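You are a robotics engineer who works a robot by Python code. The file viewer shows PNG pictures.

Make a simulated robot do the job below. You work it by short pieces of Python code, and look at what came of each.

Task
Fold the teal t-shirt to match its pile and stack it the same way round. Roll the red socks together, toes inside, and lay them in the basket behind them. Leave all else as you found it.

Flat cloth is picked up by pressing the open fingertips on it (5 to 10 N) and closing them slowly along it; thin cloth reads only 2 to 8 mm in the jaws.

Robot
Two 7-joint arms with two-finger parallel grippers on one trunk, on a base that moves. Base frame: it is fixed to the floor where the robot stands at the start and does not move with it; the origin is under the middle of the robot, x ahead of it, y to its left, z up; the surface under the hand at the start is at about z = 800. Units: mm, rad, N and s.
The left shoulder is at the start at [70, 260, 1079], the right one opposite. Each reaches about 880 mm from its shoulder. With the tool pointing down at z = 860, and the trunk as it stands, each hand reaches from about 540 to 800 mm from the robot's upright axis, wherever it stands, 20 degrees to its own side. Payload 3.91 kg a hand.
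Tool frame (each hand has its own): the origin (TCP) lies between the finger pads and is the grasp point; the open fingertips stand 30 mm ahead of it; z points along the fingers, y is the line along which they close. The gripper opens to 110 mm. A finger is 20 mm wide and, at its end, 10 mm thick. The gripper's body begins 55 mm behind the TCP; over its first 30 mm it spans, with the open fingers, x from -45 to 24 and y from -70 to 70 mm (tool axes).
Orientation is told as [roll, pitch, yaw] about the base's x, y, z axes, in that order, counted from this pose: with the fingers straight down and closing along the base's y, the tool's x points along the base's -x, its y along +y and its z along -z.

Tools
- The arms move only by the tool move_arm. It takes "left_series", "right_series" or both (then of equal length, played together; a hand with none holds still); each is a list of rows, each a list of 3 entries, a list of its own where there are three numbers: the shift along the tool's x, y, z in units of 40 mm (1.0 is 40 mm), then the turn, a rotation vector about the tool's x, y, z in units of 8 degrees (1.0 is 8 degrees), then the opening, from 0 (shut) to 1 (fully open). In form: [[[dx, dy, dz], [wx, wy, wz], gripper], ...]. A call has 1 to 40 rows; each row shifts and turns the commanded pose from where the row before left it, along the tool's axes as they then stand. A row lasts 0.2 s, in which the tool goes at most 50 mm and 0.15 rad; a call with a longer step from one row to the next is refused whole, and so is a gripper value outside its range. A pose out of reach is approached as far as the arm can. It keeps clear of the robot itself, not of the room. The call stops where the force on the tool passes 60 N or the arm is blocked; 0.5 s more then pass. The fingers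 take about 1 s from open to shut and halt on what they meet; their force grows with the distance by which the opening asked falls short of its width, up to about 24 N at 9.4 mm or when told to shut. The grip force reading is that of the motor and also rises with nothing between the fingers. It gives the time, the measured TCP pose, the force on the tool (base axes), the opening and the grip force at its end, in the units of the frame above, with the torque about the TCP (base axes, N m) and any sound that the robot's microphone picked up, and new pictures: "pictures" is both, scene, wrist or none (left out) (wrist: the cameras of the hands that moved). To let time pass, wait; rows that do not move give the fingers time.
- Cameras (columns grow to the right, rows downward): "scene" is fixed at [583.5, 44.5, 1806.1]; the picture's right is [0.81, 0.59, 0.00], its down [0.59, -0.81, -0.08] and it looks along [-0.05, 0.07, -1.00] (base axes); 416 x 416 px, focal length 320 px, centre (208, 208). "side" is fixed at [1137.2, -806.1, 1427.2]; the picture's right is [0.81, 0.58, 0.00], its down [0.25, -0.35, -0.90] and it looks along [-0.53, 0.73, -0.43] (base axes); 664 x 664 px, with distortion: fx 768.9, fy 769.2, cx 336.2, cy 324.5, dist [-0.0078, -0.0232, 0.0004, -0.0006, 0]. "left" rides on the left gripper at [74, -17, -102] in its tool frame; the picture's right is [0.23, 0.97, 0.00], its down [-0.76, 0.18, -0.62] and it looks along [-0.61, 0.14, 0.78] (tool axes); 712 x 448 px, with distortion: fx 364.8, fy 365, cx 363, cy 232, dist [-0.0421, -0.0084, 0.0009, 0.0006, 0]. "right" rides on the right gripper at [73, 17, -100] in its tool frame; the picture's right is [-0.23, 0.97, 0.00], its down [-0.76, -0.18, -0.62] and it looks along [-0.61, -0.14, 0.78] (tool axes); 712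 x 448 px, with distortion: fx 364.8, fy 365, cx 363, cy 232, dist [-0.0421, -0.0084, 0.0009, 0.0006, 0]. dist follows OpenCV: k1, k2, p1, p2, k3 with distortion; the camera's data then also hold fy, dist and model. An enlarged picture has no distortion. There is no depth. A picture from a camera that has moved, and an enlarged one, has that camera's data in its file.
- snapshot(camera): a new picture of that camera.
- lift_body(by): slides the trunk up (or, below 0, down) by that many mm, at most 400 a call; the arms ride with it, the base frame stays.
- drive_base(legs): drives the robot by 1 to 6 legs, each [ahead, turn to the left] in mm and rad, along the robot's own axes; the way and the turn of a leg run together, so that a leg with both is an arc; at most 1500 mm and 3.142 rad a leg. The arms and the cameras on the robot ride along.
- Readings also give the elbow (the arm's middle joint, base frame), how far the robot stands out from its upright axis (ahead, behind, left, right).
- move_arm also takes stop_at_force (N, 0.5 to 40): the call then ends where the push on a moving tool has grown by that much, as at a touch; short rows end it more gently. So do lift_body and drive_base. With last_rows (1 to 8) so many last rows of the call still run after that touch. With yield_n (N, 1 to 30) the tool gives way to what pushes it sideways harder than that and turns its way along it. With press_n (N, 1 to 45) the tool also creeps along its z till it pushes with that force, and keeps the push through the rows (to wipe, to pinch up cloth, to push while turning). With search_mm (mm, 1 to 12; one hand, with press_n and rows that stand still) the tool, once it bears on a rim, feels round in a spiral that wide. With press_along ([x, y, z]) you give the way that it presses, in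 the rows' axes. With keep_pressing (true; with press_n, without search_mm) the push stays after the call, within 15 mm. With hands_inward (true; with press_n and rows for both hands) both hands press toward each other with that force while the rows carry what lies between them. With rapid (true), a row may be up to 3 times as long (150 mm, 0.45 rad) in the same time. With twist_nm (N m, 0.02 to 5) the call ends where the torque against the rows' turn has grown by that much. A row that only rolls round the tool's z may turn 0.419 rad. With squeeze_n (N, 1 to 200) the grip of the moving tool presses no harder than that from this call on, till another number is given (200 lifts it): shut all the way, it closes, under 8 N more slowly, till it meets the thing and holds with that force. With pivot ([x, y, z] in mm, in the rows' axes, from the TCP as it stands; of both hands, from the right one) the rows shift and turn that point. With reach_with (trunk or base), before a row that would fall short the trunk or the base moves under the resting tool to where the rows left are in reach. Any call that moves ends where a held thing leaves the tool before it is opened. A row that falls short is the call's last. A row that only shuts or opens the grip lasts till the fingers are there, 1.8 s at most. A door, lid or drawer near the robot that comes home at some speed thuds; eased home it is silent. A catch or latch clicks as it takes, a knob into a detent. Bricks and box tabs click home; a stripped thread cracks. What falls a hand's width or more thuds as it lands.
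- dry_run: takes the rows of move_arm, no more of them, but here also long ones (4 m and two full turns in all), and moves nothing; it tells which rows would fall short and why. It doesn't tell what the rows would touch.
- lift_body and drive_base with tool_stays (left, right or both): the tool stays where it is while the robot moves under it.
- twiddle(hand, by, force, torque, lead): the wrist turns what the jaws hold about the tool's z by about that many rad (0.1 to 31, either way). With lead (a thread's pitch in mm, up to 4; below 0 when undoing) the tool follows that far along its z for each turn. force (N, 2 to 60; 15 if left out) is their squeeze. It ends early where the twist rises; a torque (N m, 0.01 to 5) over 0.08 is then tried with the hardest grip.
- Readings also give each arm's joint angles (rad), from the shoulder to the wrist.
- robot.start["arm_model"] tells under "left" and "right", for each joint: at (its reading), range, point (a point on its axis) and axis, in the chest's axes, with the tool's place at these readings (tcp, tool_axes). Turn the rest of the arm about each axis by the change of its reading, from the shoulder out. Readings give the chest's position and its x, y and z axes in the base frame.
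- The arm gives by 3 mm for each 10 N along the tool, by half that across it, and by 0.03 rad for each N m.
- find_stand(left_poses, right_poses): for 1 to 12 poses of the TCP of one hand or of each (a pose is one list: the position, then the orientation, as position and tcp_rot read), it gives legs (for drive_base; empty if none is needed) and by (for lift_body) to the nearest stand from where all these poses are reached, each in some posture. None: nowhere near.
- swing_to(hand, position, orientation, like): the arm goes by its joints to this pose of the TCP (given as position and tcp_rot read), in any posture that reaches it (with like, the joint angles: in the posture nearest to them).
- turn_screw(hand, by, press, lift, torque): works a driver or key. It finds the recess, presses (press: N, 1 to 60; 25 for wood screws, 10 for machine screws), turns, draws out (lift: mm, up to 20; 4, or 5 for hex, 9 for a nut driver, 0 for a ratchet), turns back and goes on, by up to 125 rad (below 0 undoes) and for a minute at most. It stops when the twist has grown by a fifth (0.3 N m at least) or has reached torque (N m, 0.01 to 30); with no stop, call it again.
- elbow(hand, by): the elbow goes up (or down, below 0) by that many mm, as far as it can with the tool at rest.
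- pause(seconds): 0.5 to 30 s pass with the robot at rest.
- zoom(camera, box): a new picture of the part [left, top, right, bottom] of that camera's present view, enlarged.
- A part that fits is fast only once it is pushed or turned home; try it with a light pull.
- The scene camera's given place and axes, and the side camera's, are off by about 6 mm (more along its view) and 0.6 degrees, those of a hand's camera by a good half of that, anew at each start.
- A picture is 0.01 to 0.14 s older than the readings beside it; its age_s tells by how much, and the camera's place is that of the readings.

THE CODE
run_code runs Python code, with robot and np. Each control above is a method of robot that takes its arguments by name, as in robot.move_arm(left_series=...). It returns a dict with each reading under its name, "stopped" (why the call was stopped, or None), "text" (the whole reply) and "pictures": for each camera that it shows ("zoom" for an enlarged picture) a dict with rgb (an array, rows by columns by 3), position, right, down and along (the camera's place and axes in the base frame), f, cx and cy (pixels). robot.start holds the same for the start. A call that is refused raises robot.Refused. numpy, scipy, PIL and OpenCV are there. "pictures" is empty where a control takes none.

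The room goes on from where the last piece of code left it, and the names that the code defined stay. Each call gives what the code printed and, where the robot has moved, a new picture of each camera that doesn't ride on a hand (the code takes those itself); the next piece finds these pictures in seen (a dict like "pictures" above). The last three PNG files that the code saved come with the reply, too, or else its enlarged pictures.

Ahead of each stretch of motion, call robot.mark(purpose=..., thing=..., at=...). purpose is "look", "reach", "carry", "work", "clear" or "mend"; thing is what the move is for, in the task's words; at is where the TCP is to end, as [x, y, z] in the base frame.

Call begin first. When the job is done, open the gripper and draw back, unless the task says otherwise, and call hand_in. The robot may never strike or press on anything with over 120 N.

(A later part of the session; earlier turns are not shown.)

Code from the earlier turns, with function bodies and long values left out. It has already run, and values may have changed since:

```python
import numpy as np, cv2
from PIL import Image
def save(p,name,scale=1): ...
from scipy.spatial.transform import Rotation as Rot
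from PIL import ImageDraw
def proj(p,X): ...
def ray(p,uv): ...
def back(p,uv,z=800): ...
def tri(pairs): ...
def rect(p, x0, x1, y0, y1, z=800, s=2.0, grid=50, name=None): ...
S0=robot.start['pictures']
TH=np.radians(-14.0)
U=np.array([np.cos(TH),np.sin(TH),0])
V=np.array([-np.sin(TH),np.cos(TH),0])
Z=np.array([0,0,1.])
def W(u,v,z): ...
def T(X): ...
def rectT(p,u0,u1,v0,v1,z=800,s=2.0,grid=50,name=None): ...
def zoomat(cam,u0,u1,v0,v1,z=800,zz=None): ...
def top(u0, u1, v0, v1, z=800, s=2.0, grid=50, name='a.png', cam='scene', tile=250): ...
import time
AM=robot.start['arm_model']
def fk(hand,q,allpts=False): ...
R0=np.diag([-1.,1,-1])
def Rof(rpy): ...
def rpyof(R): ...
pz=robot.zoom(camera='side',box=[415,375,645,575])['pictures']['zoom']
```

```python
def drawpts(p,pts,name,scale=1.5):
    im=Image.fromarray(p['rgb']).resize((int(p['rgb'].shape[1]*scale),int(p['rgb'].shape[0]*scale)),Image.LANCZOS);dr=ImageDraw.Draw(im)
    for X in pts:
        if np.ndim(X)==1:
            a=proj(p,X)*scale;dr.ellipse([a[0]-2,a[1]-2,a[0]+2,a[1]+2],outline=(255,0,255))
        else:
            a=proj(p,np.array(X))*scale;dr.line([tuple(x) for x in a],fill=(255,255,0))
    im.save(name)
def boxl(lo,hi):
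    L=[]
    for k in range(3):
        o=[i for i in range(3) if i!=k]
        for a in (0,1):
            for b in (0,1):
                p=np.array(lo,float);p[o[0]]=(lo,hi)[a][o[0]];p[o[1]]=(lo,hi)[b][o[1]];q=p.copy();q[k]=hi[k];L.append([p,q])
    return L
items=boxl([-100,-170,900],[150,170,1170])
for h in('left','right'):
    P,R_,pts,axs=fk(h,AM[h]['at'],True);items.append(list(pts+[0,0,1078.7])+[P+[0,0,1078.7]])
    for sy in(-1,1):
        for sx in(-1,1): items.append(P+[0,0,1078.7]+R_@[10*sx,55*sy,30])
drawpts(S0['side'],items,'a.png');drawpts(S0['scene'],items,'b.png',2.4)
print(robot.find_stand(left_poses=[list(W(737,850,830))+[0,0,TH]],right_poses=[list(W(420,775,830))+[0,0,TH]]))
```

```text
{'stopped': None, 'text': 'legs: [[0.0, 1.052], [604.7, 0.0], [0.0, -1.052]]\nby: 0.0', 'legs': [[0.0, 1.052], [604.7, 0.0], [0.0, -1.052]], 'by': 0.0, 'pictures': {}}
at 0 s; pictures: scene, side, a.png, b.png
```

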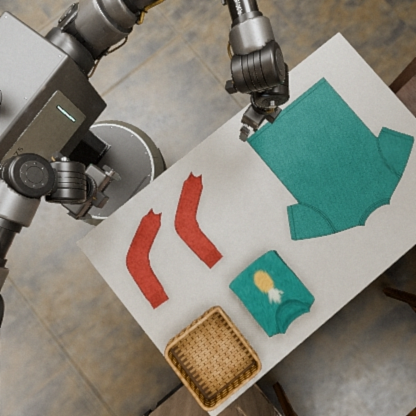

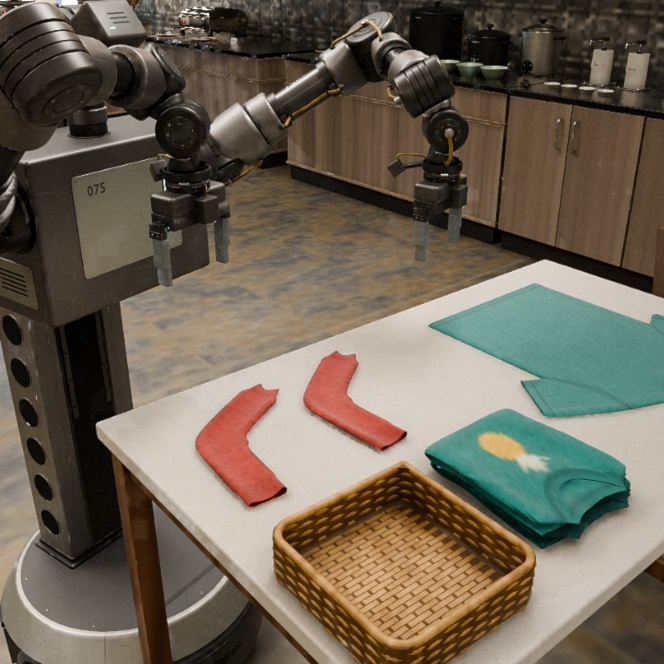

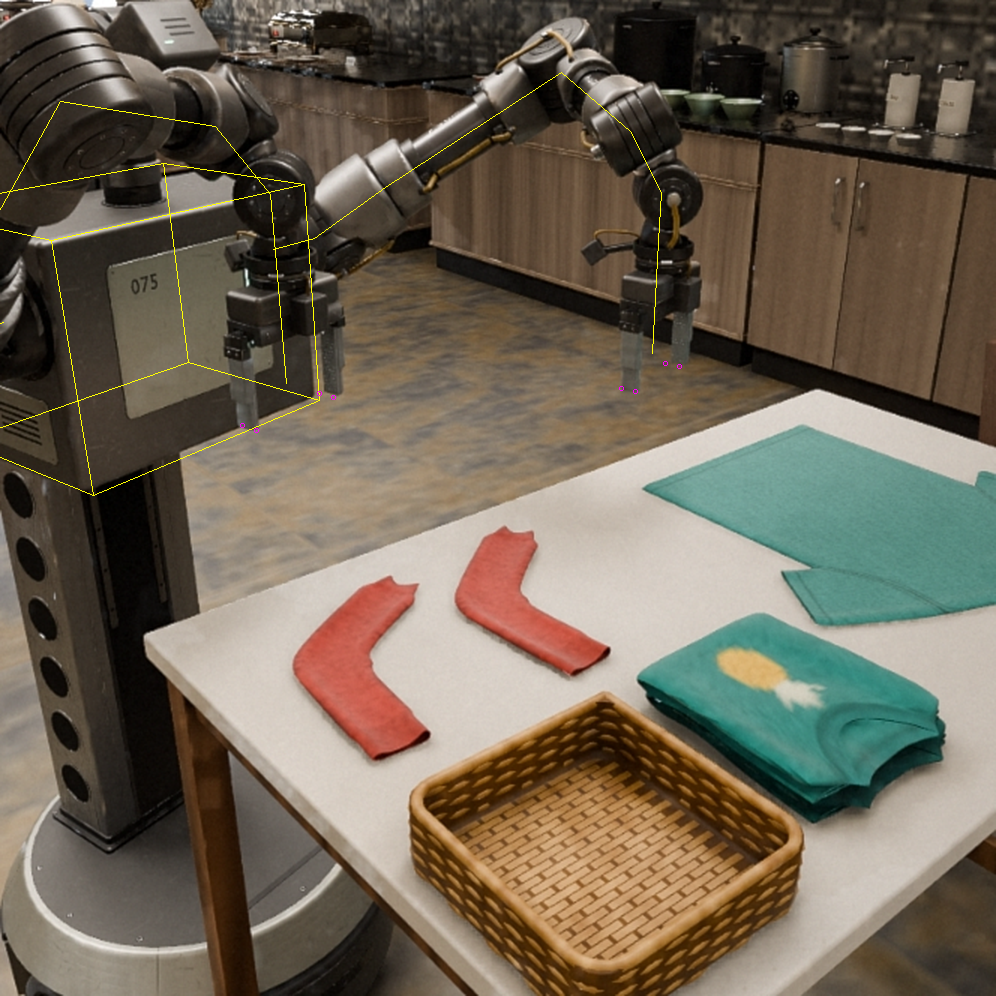

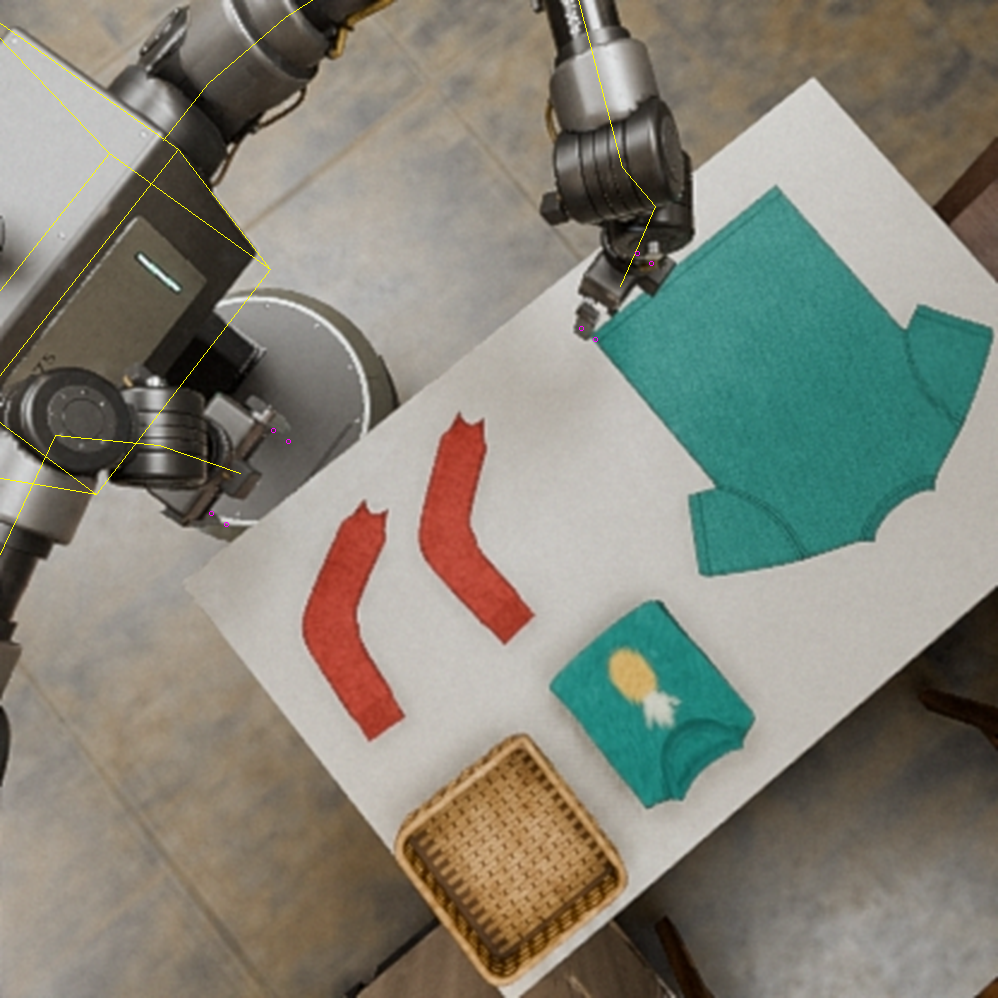

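```python
def rod(a,t):
    c,s=np.cos(t),np.sin(t);x,y,z=a;C=1-c
    return np.array([[c+x*x*C,x*y*C-z*s,x*z*C+y*s],[y*x*C+z*s,c+y*y*C,y*z*C-x*s],[z*x*C-y*s,z*y*C+x*s,c+z*z*C]])
MM={}
for h in('left','right'):
    m=AM[h];ax=np.array(m['axis']);ax/=np.linalg.norm(ax,axis=1)[:,None]
    Rt=np.array(m['tool_axes']).T;uu,_,vv=np.linalg.svd(Rt)
    MM[h]=dict(ax=ax,pt=np.array(m['point']),at=np.array(m['at']),tcp=np.array(m['tcp']),Rt=uu@vv,lo=np.array(m['range'])[:,0],hi=np.array(m['range'])[:,1])
def fk(hand,q):
    m=MM[hand];R=np.eye(3);t=np.zeros(3);pts=np.zeros((7,3));axs=np.zeros((7,3))
    for i in range(7):
        a=m['ax'][i];p=m['pt'][i]
        pts[i]=R@p+t;axs[i]=R@a
        Ri=rod(a,q[i]-m['at'][i]);t=R@(p-Ri@p)+t;R=R@Ri
    return R@m['tcp']+t,R@m['Rt'],pts,axs
def logR(R):
    return cv2.Rodrigues(R)[0].ravel()
def ik(hand,P,R,q0,it=40,pull=0.15):
    m=MM[hand];q=np.array(q0,float);lo=m['lo']+.04;hi=m['hi']-.04;mid=(lo+hi)/2;half=(hi-lo)/2
    for k in range(it):
        p,r,pts,axs=fk(hand,q)
        e=np.r_[(P-p)/300,logR(R@r.T)]
        J=np.vstack([np.cross(axs,p-pts).T/300,axs.T])
        x=(q-mid)/half;g=-pull*x**5*(1 if k<it-8 else 0)
        w=np.ones(7)
        for _ in range(2):
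            Jw=J*w;Ji=Jw.T@np.linalg.inv(Jw@Jw.T+2e-4*np.eye(6))
            dq=w*(Ji@e+(np.eye(7)-Ji@Jw)@(g*w))
            bad=((q+dq>hi)&(q>hi-1e-3))|((q+dq<lo)&(q<lo+1e-3))
            if not bad.any():break
            w[bad]=0
        n=np.abs(dq).max()
        if n>.3:dq*=.3/n
        q=np.clip(q+dq,lo,hi)
        if n<1e-4 and k>=it-8:break
    p,r,pts,axs=fk(hand,q)
    return q,np.linalg.norm(P-p)+300*np.linalg.norm(logR(R@r.T)),pts
def Rz(a): return rod((0,0,1),a)
def RT(yaw=0,leanv=0,leanu=0):
    # table-frame tool orientation: yaw (deg), body leaning toward +v / +u (deg)
    return rod((1,0,0),-np.radians(leanv))@rod((0,1,0),np.radians(leanu))@Rz(np.radians(yaw))@R0
def tochest(stand,Pt,Rt_):
    u,v,hd,zc=stand;Rb=Rz(np.radians(hd))
    return Rb.T@(np.array(Pt,float)-[u,v,zc]),Rb.T@Rt_
def simpath(hand,stand,poses,q0=None,it=25):
    q=MM[hand]['at'] if q0 is None else q0;out=[]
    for i,(P,R) in enumerate(poses):
        Pc,Rc=tochest(stand,P,R);q,e,pts=ik(hand,Pc,Rc,q,it=60 if i==0 else it)
        m=MM[hand];mar=np.minimum(q-m['lo'],m['hi']-q)
        out.append((q,e,mar,np.vstack([pts,Pc])))
    return out
def segd(A,B):
    a=np.vstack([np.linspace(A[i],A[i+1],5) for i in range(2,len(A)-1)]);b=np.vstack([np.linspace(B[i],B[i+1],5) for i in range(2,len(B)-1)])
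    return np.linalg.norm(a[:,None]-b[None],axis=2).min()
def foldposes(sg,lean):
    c=635
    far=[((737,c+sg*215,830),RT()),((737,c+sg*95,930),RT(0,-sg*lean*.6)),((737,c-sg*35,845),RT(0,-sg*lean))]
    near=[((420,c+sg*140,830),RT()),((420,c+sg*90,875),RT(0,-sg*lean*.6)),((420,c+sg*25,845),RT(0,-sg*lean))]
    return far,near
t0=time.time()
for lean in (0,35):
  for ur in (60,120,180):
    for zc in (1079,1150,1220,1290):
        st=(ur,635,0,zc);far,near=foldposes(1,lean);s=f'lean {lean} u {ur} zc {zc}'
        for hf,hn in(('left','right'),('right','left')):
            a=simpath(hf,st,far);b=simpath(hn,st,near)
            s+=f' | far={hf} e {max(x[1] for x in a):.0f},{max(x[1] for x in b):.0f} mar {min(x[2].min() for x in a):.2f},{min(x[2].min() for x in b):.2f} d {min(segd(x[3],y[3]) for x,y in zip(a,b)):.0f}'
        print(s)
print(time.time()-t0)
```

```text
lean 0 u 60 zc 1079 | far=left e 390,34 mar 0.04,0.04 d 238 | far=right e 192,306 mar 0.04,0.04 d 232
lean 0 u 60 zc 1150 | far=left e 418,44 mar 0.04,0.04 d 234 | far=right e 202,278 mar 0.04,0.04 d 271
lean 0 u 60 zc 1220 | far=left e 452,32 mar 0.04,0.04 d 222 | far=right e 216,304 mar 0.04,0.04 d 276
lean 0 u 60 zc 1290 | far=left e 484,27 mar 0.04,0.04 d 225 | far=right e 236,340 mar 0.04,0.04 d 268
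lean 0 u 120 zc 1079 | far=left e 353,150 mar 0.04,0.04 d 262 | far=right e 159,311 mar 0.04,0.04 d 256
lean 0 u 120 zc 1150 | far=left e 387,32 mar 0.04,0.04 d 255 | far=right e 169,290 mar 0.04,0.04 d 268
lean 0 u 120 zc 1220 | far=left e 418,43 mar 0.04,0.04 d 251 | far=right e 185,311 mar 0.04,0.04 d 272
lean 0 u 120 zc 1290 | far=left e 465,18 mar 0.04,0.04 d 225 | far=right e 204,345 mar 0.04,0.04 d 277
lean 0 u 180 zc 1079 | far=left e 328,68 mar 0.04,0.04 d 264 | far=right e 128,343 mar 0.04,0.04 d 212
lean 0 u 180 zc 1150 | far=left e 353,63 mar 0.04,0.04 d 276 | far=right e 139,313 mar 0.04,0.04 d 235
lean 0 u 180 zc 1220 | far=left e 399,55 mar 0.04,0.04 d 262 | far=right e 155,330 mar 0.04,0.04 d 249
lean 0 u 180 zc 1290 | far=left e 438,38 mar 0.04,0.04 d 242 | far=right e 176,361 mar 0.04,0.04 d 257
lean 35 u 60 zc 1079 | far=left e 536,34 mar 0.04,0.04 d 249 | far=right e 192,412 mar 0.04,0.04 d 232
lean 35 u 60 zc 1150 | far=left e 557,44 mar 0.04,0.04 d 250 | far=right e 202,432 mar 0.04,0.04 d 271
lean 35 u 60 zc 1220 | far=left e 582,32 mar 0.04,0.04 d 233 | far=right e 216,458 mar 0.04,0.04 d 276
lean 35 u 60 zc 1290 | far=left e 620,53 mar 0.04,0.04 d 264 | far=right e 236,491 mar 0.04,0.04 d 268
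lean 35 u 120 zc 1079 | far=left e 499,150 mar 0.04,0.04 d 262 | far=right e 159,439 mar 0.04,0.04 d 256
lean 35 u 120 zc 1150 | far=left e 527,32 mar 0.04,0.04 d 273 | far=right e 169,451 mar 0.04,0.04 d 268
lean 35 u 120 zc 1220 | far=left e 556,43 mar 0.04,0.04 d 273 | far=right e 185,470 mar 0.04,0.04 d 272
lean 35 u 120 zc 1290 | far=left e 597,45 mar 0.04,0.04 d 272 | far=right e 204,500 mar 0.04,0.04 d 277
lean 35 u 180 zc 1079 | far=left e 478,68 mar 0.04,0.04 d 270 | far=right e 128,461 mar 0.04,0.04 d 212
lean 35 u 180 zc 1150 | far=left e 508,63 mar 0.04,0.04 d 279 | far=right e 139,470 mar 0.04,0.04 d 235
lean 35 u 180 zc 1220 | far=left e 538,55 mar 0.04,0.04 d 286 | far=right e 155,486 mar 0.04,0.04 d 249
lean 35 u 180 zc 1290 | far=left e 574,38 mar 0.04,0.04 d 288 | far=right e 176,513 mar 0.04,0.04 d 257
3.5835840702056885
at 0 s; pictures: none, as the robot has not moved
```

```python
rng=np.random.default_rng(0)
# sample arm postures (joints 1-4), solve wrist for a wanted tool z, and map
def batchfk(hand,Q):
    m=MM[hand];N=len(Q);R=np.tile(np.eye(3),(N,1,1));t=np.zeros((N,3));pts=[];axs=[]
    for i in range(7):
        a=m['ax'][i];p=m['pt'][i]
        pts.append(R@p+t);axs.append(R@a)
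        Ri=Rot.from_rotvec(np.outer(Q[:,i]-m['at'][i],a)).as_matrix()
        t=np.einsum('nij,nj->ni',R,p-Ri@p)+t;R=R@Ri
    return R@m['tcp']+t,R@m['Rt'],np.stack(pts,1),np.stack(axs,1)
m=MM['left'];N=1500000
Q=rng.uniform(m['lo'],m['hi'],(N,7));Q[:,4:]=0
P_,R_,pts_,axs_=batchfk('left',Q)
# forearm frame: at zero wrist tool z = forearm direction
def wristsolve(R_,zdir):
    d=np.einsum('nji,j->ni',R_,zdir) # in zero-wrist tool frame
    return d
d=wristsolve(R_,np.array([0,0,-1.]))
# find mapping numerically
for q5,q6 in((.3,0),(0,.3)):
    q=np.zeros(7);q[4]=q5;q[5]=q6;print(q5,q6,np.round(fk('left',np.zeros(7))[1].T@fk('left',q)[1][:,2],2))
Q[:,5]=np.arcsin(np.clip(-d[:,0],-1,1));Q[:,4]=np.arctan2(d[:,1],d[:,2])
Q2=Q.copy();Q2[:,5]=np.sign(Q[:,5])*np.pi-Q[:,5];Q2[:,4]=np.arctan2(-d[:,1],-d[:,2])
QQ=np.vstack([Q,Q2]);ok=((QQ>m['lo']+.03)&(QQ<m['hi']-.03)).all(1);QQ=QQ[ok]
P_,R_,pts_,axs_=batchfk('left',QQ);print(len(QQ),R_[:,2,2].max())
import matplotlib;matplotlib.use('Agg');import matplotlib.pyplot as plt
fig,ax=plt.subplots(2,3,figsize=(15,11))
for a,zz in zip(ax.ravel(),(-130,-190,-250,-330,-400,-480)):
    s=(abs(P_[:,2]-zz)<20)&(pts_[:,3,2]>zz+60)
    a.scatter(-P_[s,1],P_[s,0],c=QQ[s,2],s=4,cmap='jet',vmin=-2.6,vmax=2.6);a.set_title(f'z rel {zz}');a.set_xlim(-900,500);a.set_ylim(-100,850);a.grid();a.set_aspect('equal')
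plt.tight_layout();plt.savefig('a.png',dpi=90)
```

```text
0.3 0 [0.   0.3  0.96]
0 0.3 [-0.3   0.    0.96]
626606 -0.9999999851433463
Traceback (most recent call last):
  File "code8", line 27, in <module>
    import matplotlib;matplotlib.use('Agg');import matplotlib.pyplot as plt
    ^^^^^^^^^^^^^^^^^
ModuleNotFoundError: No module named 'matplotlib'
at 0 s; pictures: none, as the robot has not moved
```

```python
def reachmap(P_,QQ,pts_,zs,name,col=2):
    ims=[]
    for zz in zs:
        im=np.full((475,700,3),255,np.uint8)
        for g in range(-900,501,100): cv2.line(im,((g+900)//2,0),((g+900)//2,475),(0,0,0) if g==0 else (200,200,200));cv2.putText(im,str(-g),((g+900)//2,470),0,.35,(0,0,0))
        for g in range(-100,851,100): cv2.line(im,(0,(850-g)//2),(700,(850-g)//2),(0,0,0) if g==0 else (200,200,200));cv2.putText(im,str(g),(0,(850-g)//2),0,.35,(0,0,0))
        s=(abs(P_[:,2]-zz)<20)&(pts_[:,3,2]>zz+60)
        c=cv2.applyColorMap(((QQ[s,col]+2.6)/5.2*255).astype(np.uint8)[:,None],cv2.COLORMAP_JET)[:,0,::-1]
        for p,cc in zip(P_[s],c): cv2.circle(im,(int((900-p[1])/2),int((850-p[0])/2)),2,tuple(int(x) for x in cc),-1)
        cv2.putText(im,f'z {zz}',(560,20),0,.6,(0,0,0));ims.append(im)
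    save(np.vstack([np.hstack(ims[i:i+2]) for i in range(0,len(ims),2)]),name)
reachmap(P_,QQ,pts_,(-130,-190,-250,-330,-400,-480),'a.png')
Pd,Qd,ptsd=P_,QQ,pts_
```

```text
at 0 s; pictures: a.png
```

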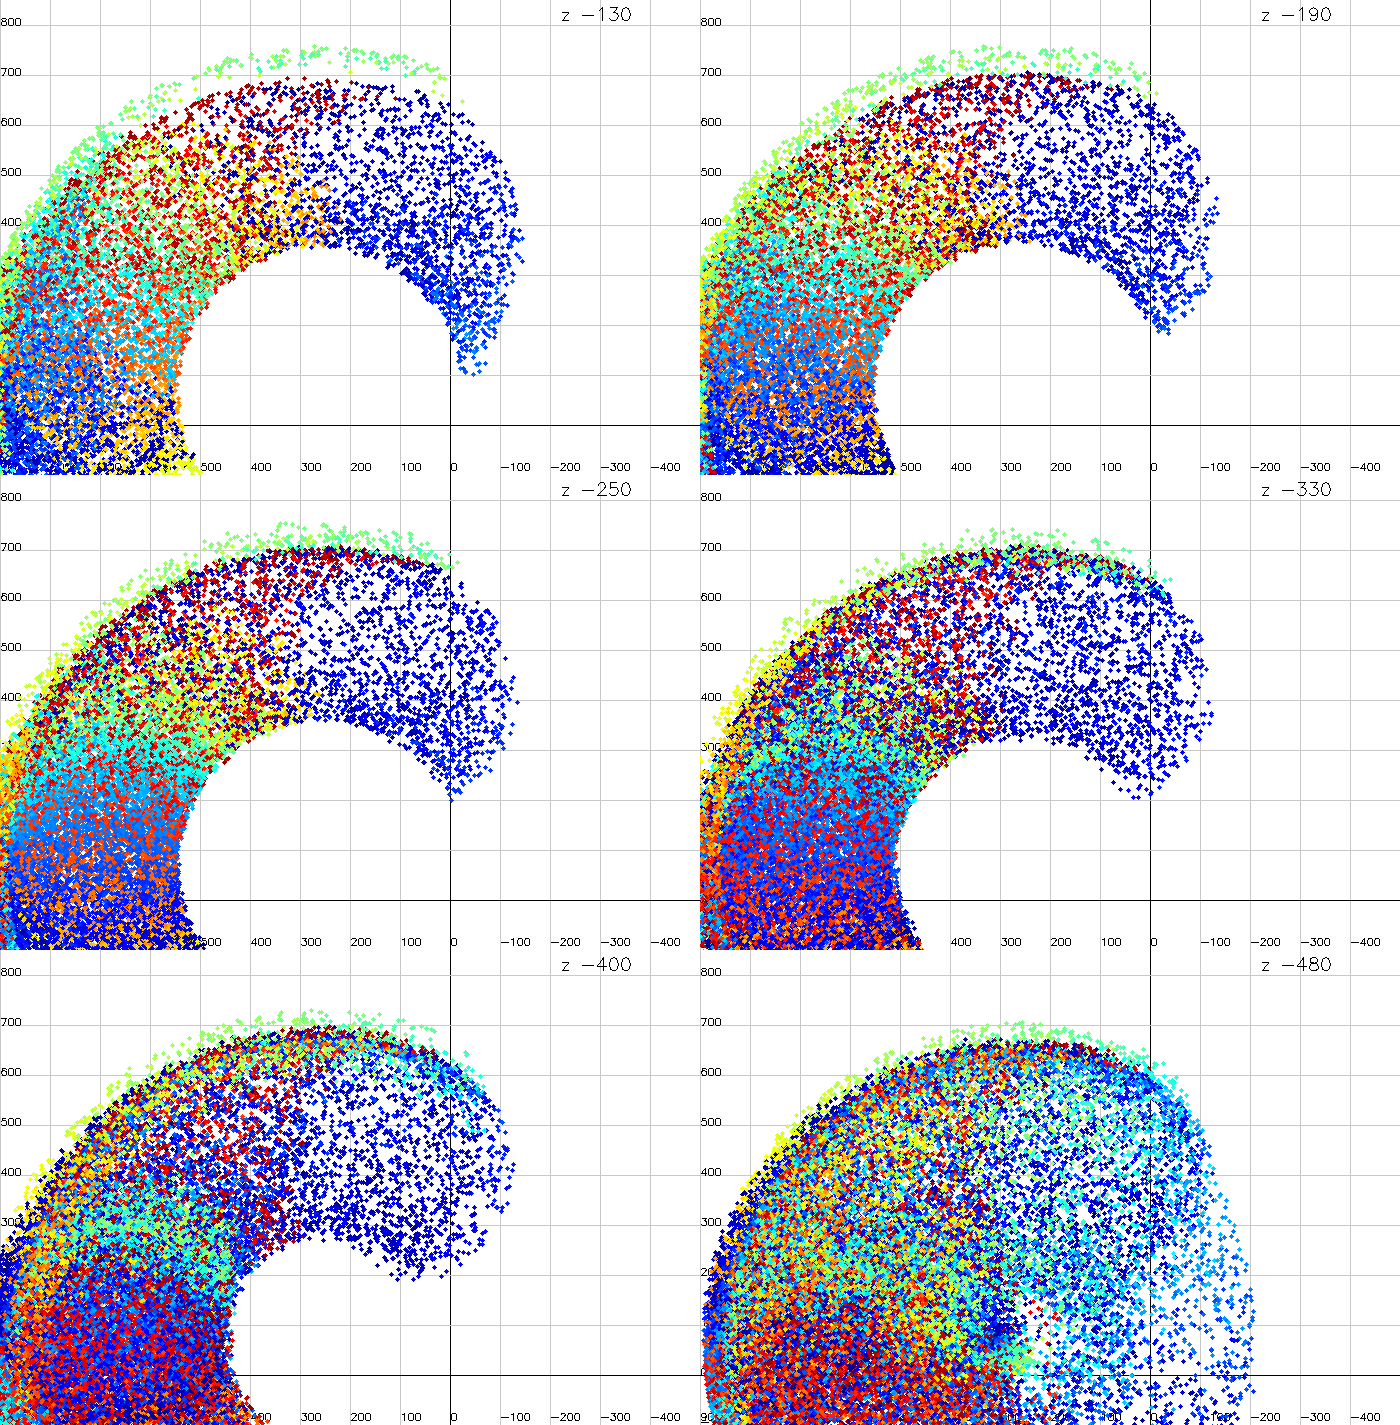

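```python
def brod(a,t):
    K=np.array([[0,-a[2],a[1]],[a[2],0,-a[0]],[-a[1],a[0],0]])
    return np.eye(3)+np.sin(t)[:,None,None]*K+(1-np.cos(t))[:,None,None]*(K@K)
def bfk(hand,Q):
    m=MM[hand];N=len(Q);R=np.tile(np.eye(3),(N,1,1));t=np.zeros((N,3));pts=np.zeros((N,7,3));axs=np.zeros((N,7,3))
    for i in range(7):
        a=m['ax'][i];p=m['pt'][i]
        pts[:,i]=R@p+t;axs[:,i]=R@a
        Ri=brod(a,Q[:,i]-m['at'][i]);t=np.einsum('nij,nj->ni',R,p-Ri@p)+t;R=R@Ri
    return R@m['tcp']+t,R@m['Rt'],pts,axs
def bik(hand,P,R,Q0,it=30,marg=.08,free7=True):
    m=MM[hand];Q=Q0.copy();lo=m['lo']+marg;hi=m['hi']-marg
    if free7: lo=lo.copy();hi=hi.copy();lo[6]=-9;hi[6]=9
    mid=(lo+hi)/2;half=(hi-lo)/2
    for k in range(it+1):
        p,r,pts,axs=bfk(hand,Q)
        e=np.c_[(P-p)/300,Rot.from_matrix(R@r.transpose(0,2,1)).as_rotvec()]
        if k==it:break
        J=np.concatenate([np.cross(axs,p[:,None]-pts)/300,axs],2).transpose(0,2,1)
        g=-.1*((Q-mid)/half)**5*(k<it-6);w=np.ones_like(Q)
        for _ in range(2):
            Jw=J*w[:,None,:];A=Jw@Jw.transpose(0,2,1)+1e-3*np.eye(6)
            gw=g*w;y=np.linalg.solve(A,(e-np.einsum('nij,nj->ni',Jw,gw))[...,None])[...,0]
            dq=gw+np.einsum('nij,ni->nj',Jw,y)
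            w[((Q+dq>hi)&(Q>hi-1e-3))|((Q+dq<lo)&(Q<lo+1e-3))]=0
        n=np.abs(dq).max(1,keepdims=True);dq*=np.minimum(1,.3/np.maximum(n,1e-9))
        Q=np.clip(Q+dq,lo,hi)
    return Q,300*(np.linalg.norm(e[:,:3],axis=1)+np.linalg.norm(e[:,3:],axis=1)),np.concatenate([pts,p[:,None]],1)
SEED=np.array([1.6,0.3,-1.4,1.5,-0.9,0.3,-2.0])
def bpath(hand,ST,poses,seed=SEED,marg=.08):
    N=len(ST);Rb=brod(np.array([0,0,1.]),np.radians(ST[:,2]));Q=np.tile(seed,(N,1));out=[]
    for i,(P,R) in enumerate(poses):
        Pc=np.einsum('nji,nj->ni',Rb,np.array(P,float)-ST[:,[0,1,3]]);Rc=Rb.transpose(0,2,1)@R
        Q,e,pts=bik(hand,Pc,Rc,Q,it=35 if i==0 else 18,marg=marg);out.append((Q,e,pts))
    return out
def bsegd(A,B):
    f=lambda A:np.concatenate([np.linspace(A[:,i],A[:,i+1],4,axis=1) for i in (2,3,4,5,6)],1)
    a,b=f(A),f(B);return np.linalg.norm(a[:,:,None]-b[:,None],axis=3).min((1,2))
LEGS=[np.array([350,-110]),np.array([350,897])]
def standok(ST): return np.min([np.linalg.norm(ST[:,:2]-l,axis=1) for l in LEGS],0)>340
g=np.array(np.meshgrid([100,160,220],np.arange(250,801,70),np.arange(-50,71,10),[1180,1280,1380],indexing='ij')).reshape(4,-1).T.astype(float)
g=g[standok(g)];print(len(g));t0=time.time()
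RES={}
for sg in(1,-1):
    far,near=foldposes(sg,30)
    for hf,hn in(('left','right'),('right','left')):
        a=bpath(hf,g,far);b=bpath(hn,g,near)
        e=np.max([x[1] for x in a+b],0);d=np.min([bsegd(x[2],y[2]) for x,y in zip(a,b)],0)
        RES[sg,hf]=(e,d)
        o=np.argsort(np.maximum(e,2)-d*.001)[:8];print(sg,'far',hf,(e<3).sum())
        for i in o: print('   ',g[i],round(e[i]),round(d[i]))
print(time.time()-t0)
```

```text
663
1 far left 0
    [ 220.  530.   10. 1380.] 34 189
    [ 160.  600.  -10. 1380.] 63 260
    [ 220.  530.    0. 1380.] 65 247
    [ 160.  530.   10. 1380.] 68 180
    [ 160.  600.  -20. 1380.] 71 258
    [ 220.  460.   20. 1380.] 72 161
    [ 220.  460.   30. 1280.] 78 102
    [ 220.  530.   20. 1380.] 83 173
1 far right 0
    [ 220.  390.   70. 1380.] 5 289
    [ 160.  390.   70. 1380.] 10 260
    [ 160.  460.   70. 1380.] 17 318
    [ 220.  460.   60. 1380.] 21 291
    [ 100.  460.   60. 1380.] 37 263
    [ 160.  460.   60. 1380.] 41 240
    [ 220.  460.   70. 1380.] 48 316
    [ 160.  530.   70. 1380.] 50 318
-1 far left 0
    [ 220.  530.  -40. 1380.] 90 280
    [ 160.  600.  -50. 1380.] 91 296
    [ 160.  600.  -30. 1380.] 99 231
    [ 100.  600.  -30. 1380.] 101 191
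    [ 220.  530.  -50. 1380.] 104 287
    [ 100.  600.  -40. 1380.] 107 244
    [ 160.  600.    0. 1180.] 115 190
    [ 100.  530.  -20. 1380.] 115 178
-1 far right 3
    [ 220.  530.   50. 1380.] 0 318
    [ 220.  460.   60. 1380.] 0 318
    [ 220.  530.   40. 1380.] 0 311
    [ 220.  530.   60. 1380.] 11 318
    [ 220.  320.   70. 1380.] 17 252
    [ 160.  530.   40. 1380.] 18 273
    [ 220.  390.   60. 1380.] 21 260
    [ 220.  320.   60. 1180.] 28 274
3.6859147548675537
at 0 s; pictures: none, as the robot has not moved
```

```python
g=np.array(np.meshgrid([150,190,230],np.arange(360,541,30),np.arange(35,81,5),[1280,1330,1380,1420],indexing='ij')).reshape(4,-1).T.astype(float)
def foldposes(sg,lean):
    c=635
    far=[((735,c+sg*215,830),RT()),((735,c+sg*95,930),RT(0,-sg*lean*.6)),((735,c-sg*35,845),RT(0,-sg*lean))]
    near=[((425,c+sg*140,830),RT()),((425,c+sg*90,875),RT(0,-sg*lean*.6)),((425,c+sg*25,845),RT(0,-sg*lean))]
    return far,near
EE={}
for sg in(1,-1):
    far,near=foldposes(sg,30)
    a=bpath('right',g,far);b=bpath('left',g,near)
    EE[sg]=np.array([x[1] for x in a+b]).T;d=np.min([bsegd(x[2],y[2]) for x,y in zip(a,b)],0)
    e=EE[sg].max(1);print(sg,(e<3).sum())
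    for i in np.where(e<3)[0][:40]: print('   ',g[i],round(d[i]))
e=np.maximum(EE[1].max(1),EE[-1].max(1))
for i in np.argsort(e)[:12]:print(g[i],np.round(EE[1][i]),np.round(EE[-1][i]))
items=boxl([-150,-75,250],[-20,75,900])+[[np.array([280*np.cos(t),280*np.sin(t),120]) for t in np.linspace(0,6.3,40)]]+[[W(350,-110,0),W(350,-110,780)]]
drawpts(S0['side'],items,'a.png')
```

```text
1 23
    [ 190.  420.   70. 1420.] 285
    [ 190.  450.   70. 1380.] 311
    [ 190.  450.   70. 1420.] 311
    [ 190.  480.   65. 1420.] 300
    [ 190.  480.   70. 1380.] 311
    [ 230.  360.   70. 1380.] 252
    [ 230.  360.   75. 1380.] 291
    [ 230.  360.   75. 1420.] 273
    [ 230.  390.   70. 1380.] 288
    [ 230.  390.   70. 1420.] 260
    [ 230.  390.   75. 1420.] 311
    [ 230.  420.   65. 1420.] 261
    [ 230.  420.   70. 1420.] 290
    [ 230.  450.   60. 1420.] 261
    [ 230.  450.   75. 1420.] 311
    [ 230.  450.   80. 1420.] 311
    [ 230.  480.   75. 1420.] 311
    [ 230.  480.   80. 1420.] 311
    [ 230.  510.   70. 1420.] 311
    [ 230.  510.   75. 1380.] 311
    [ 230.  510.   75. 1420.] 311
    [ 230.  540.   65. 1420.] 305
    [ 230.  540.   70. 1420.] 311
-1 21
    [ 190.  510.   45. 1380.] 295
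    [ 190.  540.   40. 1330.] 306
    [ 230.  360.   70. 1420.] 256
    [ 230.  390.   65. 1420.] 263
    [ 230.  420.   60. 1420.] 269
    [ 230.  450.   60. 1380.] 311
    [ 230.  480.   55. 1380.] 311
    [ 230.  480.   60. 1380.] 311
    [ 230.  510.   45. 1380.] 311
    [ 230.  510.   50. 1380.] 311
    [ 230.  510.   55. 1380.] 311
    [ 230.  510.   60. 1380.] 311
    [ 230.  540.   35. 1380.] 297
    [ 230.  540.   40. 1380.] 311
    [ 230.  540.   45. 1330.] 311
    [ 230.  540.   45. 1380.] 311
    [ 230.  540.   50. 1330.] 311
    [ 230.  540.   50. 1380.] 311
    [ 230.  540.   55. 1330.] 311
    [ 230.  540.   55. 1380.] 311
    [ 230.  540.   60. 1330.] 311
[ 230.  450.   60. 1380.] [ 0.  0.  0.  0. 13. 12.] [0. 0. 0. 0. 0. 0.]
[ 230.  360.   75. 1420.] [0. 0. 0. 0. 0. 0.] [ 0.  0.  0.  0.  0. 13.]
[ 230.  420.   65. 1380.] [0. 0. 0. 0. 6. 0.] [ 0.  0.  0.  0.  0. 16.]
[ 230.  480.   55. 1420.] [0. 0. 0. 0. 7. 0.] [ 0.  0.  0.  0.  0. 16.]
[ 230.  510.   50. 1420.] [ 0.  0.  0.  0. 17.  0.] [ 0.  0.  0.  0.  0. 17.]
[ 190.  450.   55. 1380.] [9. 0. 0. 0. 8. 0.] [ 0.  0.  0.  0.  0. 19.]
[ 230.  420.   60. 1420.] [20.  0.  0.  0.  0.  0.] [0. 0. 0. 0. 0. 0.]
[ 230.  510.   45. 1420.] [13.  0.  0.  0.  5. 22.] [0. 0. 0. 0. 0. 9.]
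[ 230.  450.   60. 1420.] [0. 0. 0. 0. 0. 0.] [ 0.  0.  0.  0.  0. 23.]
[ 230.  390.   65. 1420.] [24.  0.  0.  0.  0.  0.] [0. 0. 0. 0. 0. 0.]
[ 230.  540.   45. 1420.] [ 0.  0.  0.  0. 28.  0.] [ 0.  0.  0.  0.  0. 17.]
[ 230.  360.   70. 1420.] [28.  0.  0.  0.  0.  0.] [0. 0. 0. 0. 0. 0.]
at 0 s; pictures: a.png
```

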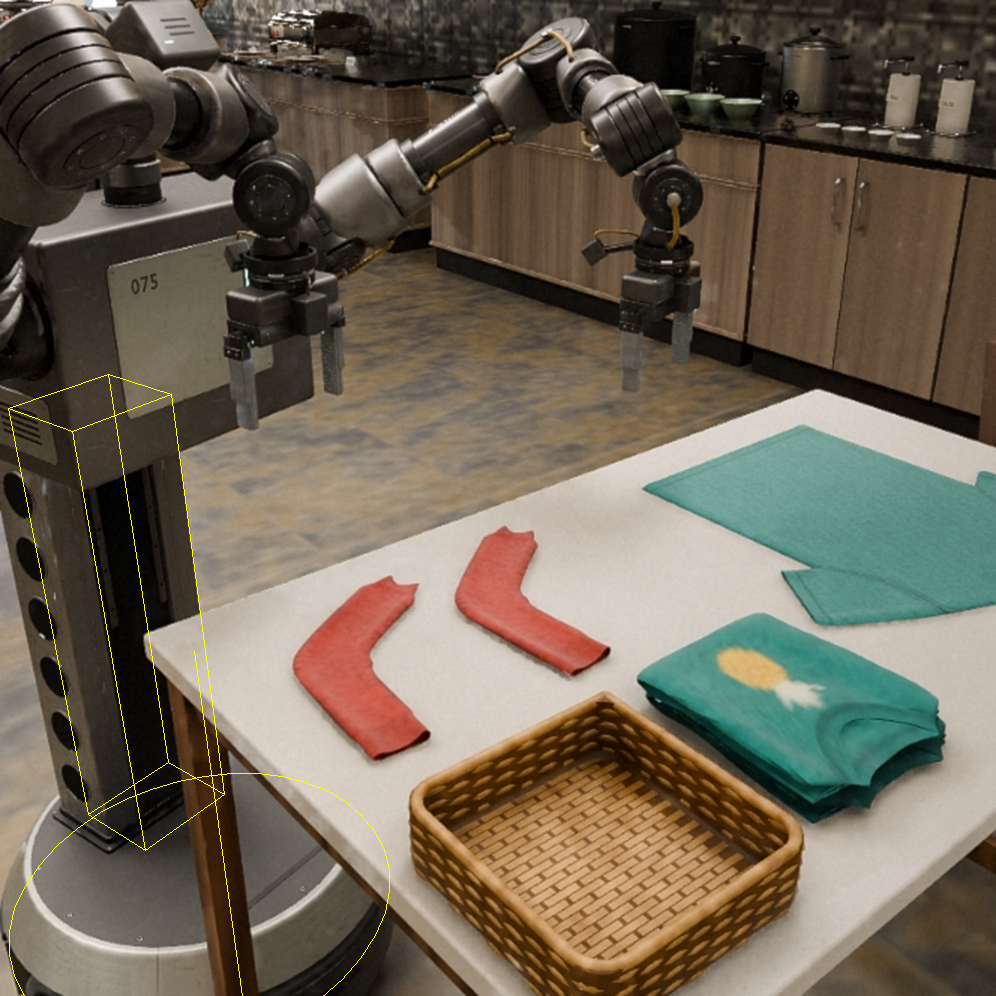

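```python
def foldposes(sg,lf,ln):
    c=634
    far=[((740,c+sg*228,830),RT()),((740,c+sg*90,925),RT(0,-sg*lf*.6)),((740,c-sg*35,845),RT(0,-sg*lf)),((740,c-sg*80,855),RT(0,-sg*lf))]
    near=[((428,c+sg*146,830),RT()),((428,c+sg*90,870),RT(0,-sg*ln*.6)),((428,c+sg*35,850),RT(0,-sg*ln)),((428,c-sg*5,855),RT(0,-sg*ln))]
    return far,near
g=np.array(np.meshgrid([215,240],np.arange(420,561,20),np.arange(40,76,5),[1340,1370,1400,1425],indexing='ij')).reshape(4,-1).T.astype(float)
g=g[standok(g)]
for sg in(1,-1):
    far,near=foldposes(sg,30,25)
    a=bpath('right',g,far,marg=.12);b=bpath('left',g,near,marg=.12)
    EE[sg]=np.array([x[1] for x in a+b]).T
    e=EE[sg].max(1);print(sg,(e<3).sum())
    for i in np.argsort(e)[:14]: print('   ',g[i],np.round(EE[sg][i]))
e=np.maximum(EE[1].max(1),EE[-1].max(1))
for i in np.argsort(e)[:10]:print(g[i],np.round(EE[1][i]),np.round(EE[-1][i]))
st=np.array([[240,480,55,1400.]])
for sg in (1,-1):
    far,near=foldposes(sg,30,25)
    for h,ps in(('right',far),('left',near)):
        for Q,e,pts in bpath(h,st,ps): print(sg,h,np.round(Q[0],2),np.round(e),np.round(pts[0,3]),np.round(pts[0,-1]))
```

```text
1 20
    [ 215.  460.   70. 1400.] [0. 0. 0. 0. 0. 0. 0. 0.]
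    [ 240.  500.   70. 1425.] [0. 0. 0. 0. 0. 0. 0. 0.]
    [ 240.  480.   75. 1425.] [0. 0. 0. 0. 0. 0. 0. 0.]
    [ 240.  460.   75. 1425.] [0. 0. 0. 0. 0. 0. 0. 0.]
    [ 215.  460.   70. 1425.] [0. 0. 0. 0. 0. 0. 0. 0.]
    [ 240.  440.   75. 1425.] [0. 0. 0. 0. 0. 0. 0. 0.]
    [ 215.  440.   70. 1425.] [0. 0. 0. 0. 0. 0. 0. 0.]
    [ 240.  480.   75. 1400.] [0. 0. 0. 0. 0. 0. 0. 0.]
    [ 240.  500.   75. 1400.] [0. 0. 0. 0. 0. 0. 0. 0.]
    [ 215.  500.   65. 1425.] [0. 0. 0. 0. 0. 0. 0. 0.]
    [ 240.  520.   70. 1425.] [0. 0. 0. 0. 0. 0. 0. 0.]
    [ 215.  480.   70. 1400.] [0. 0. 0. 0. 0. 0. 0. 0.]
    [ 240.  500.   75. 1425.] [0. 0. 0. 0. 0. 0. 0. 0.]
    [ 215.  480.   70. 1425.] [0. 0. 0. 0. 0. 0. 0. 0.]
-1 37
    [ 240.  540.   50. 1370.] [0. 0. 0. 0. 0. 0. 0. 0.]
    [ 240.  520.   50. 1370.] [0. 0. 0. 0. 0. 0. 0. 0.]
    [ 240.  560.   40. 1340.] [0. 0. 0. 0. 0. 0. 0. 0.]
    [ 240.  540.   45. 1370.] [0. 0. 0. 0. 0. 0. 0. 0.]
    [ 240.  560.   40. 1370.] [0. 0. 0. 0. 0. 0. 0. 0.]
    [ 240.  500.   50. 1370.] [0. 0. 0. 0. 0. 0. 0. 0.]
    [ 240.  520.   45. 1370.] [0. 0. 0. 0. 0. 0. 0. 0.]
    [ 240.  540.   45. 1400.] [0. 0. 0. 0. 0. 0. 0. 0.]
    [ 240.  540.   40. 1370.] [0. 0. 0. 0. 0. 0. 0. 0.]
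    [ 240.  500.   55. 1370.] [0. 0. 0. 0. 0. 0. 0. 0.]
    [ 240.  520.   55. 1370.] [0. 0. 0. 0. 0. 0. 0. 0.]
    [ 215.  520.   45. 1370.] [0. 0. 0. 0. 0. 0. 0. 0.]
    [ 215.  500.   50. 1370.] [0. 0. 0. 0. 0. 0. 0. 0.]
    [ 240.  520.   45. 1400.] [0. 0. 0. 0. 0. 0. 0. 0.]
[ 240.  480.   55. 1425.] [0. 0. 0. 0. 0. 2. 0. 0.] [ 0.  0.  0.  0.  0.  0. 12.  3.]
[ 240.  500.   55. 1425.] [ 0.  0.  0.  0.  0. 16.  0.  0.] [ 0.  0.  0.  0.  0.  0. 14.  6.]
[ 240.  420.   65. 1400.] [0. 0. 0. 0. 0. 0. 1. 0.] [ 0.  0.  0.  0.  0.  0. 14. 16.]
[ 215.  480.   55. 1400.] [ 0.  0.  0.  0.  0. 18.  0.  0.] [ 0.  0.  0.  0.  0.  0. 17.  4.]
[ 240.  520.   50. 1425.] [ 0.  0.  0.  0.  0. 19.  0.  0.] [0. 0. 0. 0. 0. 0. 7. 0.]
[ 240.  440.   60. 1425.] [16.  0.  0.  0.  0.  0.  0.  0.] [ 0.  0.  0.  9.  0.  0. 20. 11.]
[ 240.  460.   60. 1425.] [0. 0. 0. 0. 0. 1. 0. 0.] [ 0.  0.  0.  0.  0.  0. 20. 13.]
[ 240.  480.   60. 1425.] [ 0.  0.  0.  0.  0. 14.  0.  0.] [ 0.  0.  0.  0.  0.  0. 20. 16.]
[ 240.  540.   45. 1425.] [ 0.  0.  0.  0.  0. 22. 21.  0.] [0. 0. 0. 0. 0. 0. 4. 0.]
[ 215.  540.   45. 1425.] [10.  0.  0.  0.  0. 24.  0.  0.] [ 0.  0.  0.  9.  8.  0. 21. 18.]
1 right [ 1.11  0.02 -1.99  0.43 -0.97  0.16 -3.19] [0.] [ 404. -239. -179.] [ 600. -190. -570.]
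1 right [ 1.09  0.81 -1.68  1.78 -0.83 -0.48 -3.  ] [0.] [ 319. -514. -132.] [ 487. -270. -475.]
1 right [ 0.63  1.08 -1.67  1.81 -0.1  -0.43 -3.57] [0.] [ 189. -579. -168.] [ 384. -341. -555.]
1 right [ 0.51  1.18 -1.6   1.88 -0.04 -0.41 -3.65] [0.] [ 154. -598. -152.] [ 347. -367. -545.]
1 left [ 1.04 -0.01 -1.99  1.46 -1.1  -0.48 -4.21] [0.] [ 389.  230. -203.] [ 354.   18. -570.]
1 left [ 1.1  -0.31 -2.17  1.57 -1.38 -0.58 -3.63] [0.] [ 376.  120. -175.] [ 308.  -14. -530.]
1 left [ 0.91 -0.32 -2.16  1.41 -1.39 -0.81 -3.72] [78.] [ 336.  116. -230.] [ 283.  -30. -575.]
1 left [ 0.74 -0.32 -2.03  1.28 -1.39 -0.99 -3.89] [106.] [ 295.  114. -269.] [ 254.  -62. -593.]
-1 right [ 0.56  1.23 -1.66  1.89 -0.57 -0.56 -3.39] [0.] [ 150. -607. -133.] [ 226. -452. -570.]
-1 right [ 1.26  0.8  -1.99  1.88 -1.31 -0.26 -2.64] [0.] [ 336. -512. -100.] [ 339. -373. -475.]
-1 right [ 1.16  0.23 -2.12  0.94 -1.33  0.12 -2.95] [0.] [ 406. -322. -165.] [ 442. -301. -555.]
-1 right [ 1.16  0.07 -2.2   0.66 -1.37  0.27 -3.08] [0.] [ 410. -263. -168.] [ 478. -275. -545.]
-1 left [ 0.05 -0.26 -1.26  1.32 -1.   -1.61 -4.97] [0.] [  97.  133. -357.] [ 114. -149. -570.]
-1 left [-0.24 -0.3  -0.68  1.63 -0.81 -1.76 -5.77] [0.] [   7.  130. -351.] [ 160. -117. -530.]
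-1 left [-0.25 -0.32 -0.57  1.62 -0.01 -1.75 -6.68] [0.] [   8.  125. -349.] [ 205.  -86. -550.]
-1 left [-0.19 -0.32 -0.51  1.63  0.08 -1.81 -6.81] [0.] [  29.  126. -353.] [ 238.  -63. -545.]
at 0 s; pictures: none, as the robot has not moved
```

```python
from scipy.spatial.transform import Slerp
RW=Rz(TH)   # table -> base frame
def rows_from(P0,R0_,poses,g=None):
    rows=[];P=np.array(P0,float);R=R0_
    for i,ps in enumerate(poses):
        P1,R1=np.array(ps[0],float),ps[1]
        rows.append([list(map(float,R.T@(P1-P)/40)),list(map(float,np.degrees(logR(R.T@R1))/8)),float(ps[2] if len(ps)>2 else g)])
        P,R=P1,R1
    return rows
st0=robot.start
def oracle(hand,stand,poses):
    # mirror the left hand onto the right arm, as seen from the present chest
    M=np.diag([1,-1.,1]);out=[]
    for P,R in poses:
        Pc,Rc=tochest(stand,P,R)
        if hand=='left': Pc=M@Pc;Rc=M@Rc@M
        out.append((Pc+np.array(st0['chest position']),Rc))
    return robot.dry_run(right_series=rows_from(st0['right_position'],Rof(st0['right_tcp_rot']),out,1.0))
far,near=foldposes(1,30,25)
t0=time.time()
r=oracle('right',(240,480,55,1400),far);print(r,time.time()-t0)
r=oracle('left',(240,480,55,1400),near);print(r,time.time()-t0)
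```

```text
{'stopped': None, 'text': 'right hand would fall short: row 3, 4 (row 3: joint 3, 7 at its end (1 is at the shoulder); short by 71.0 mm and 0.105 rad; another posture of the arm reaches the last pose; with reach_with the robot looks for a place from which the rows are in reach)', 'right hand would fall short': 'row 3, 4 (row 3: joint 3, 7 at its end (1 is at the shoulder); short by 71.0 mm and 0.105 rad; another posture of the arm reaches the last pose; with reach_with the robot looks for a place from which the rows are in reach)', 'pictures': {}} 0.2127368450164795
{'stopped': None, 'text': 'right hand would fall short: row 1, 2, 3, 4 (row 1: joint 2, 7 at its end (1 is at the shoulder); short by 229.0 mm and 0.436 rad; another posture of the arm reaches the last pose; with reach_with the robot looks for a place from which the rows are in reach)', 'right hand would fall short': 'row 1, 2, 3, 4 (row 1: joint 2, 7 at its end (1 is at the shoulder); short by 229.0 mm and 0.436 rad; another posture of the arm reaches the last pose; with reach_with the robot looks for a place from which the rows are in reach)', 'pictures': {}} 0.3518056869506836
at 0 s; pictures: scene, side
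```

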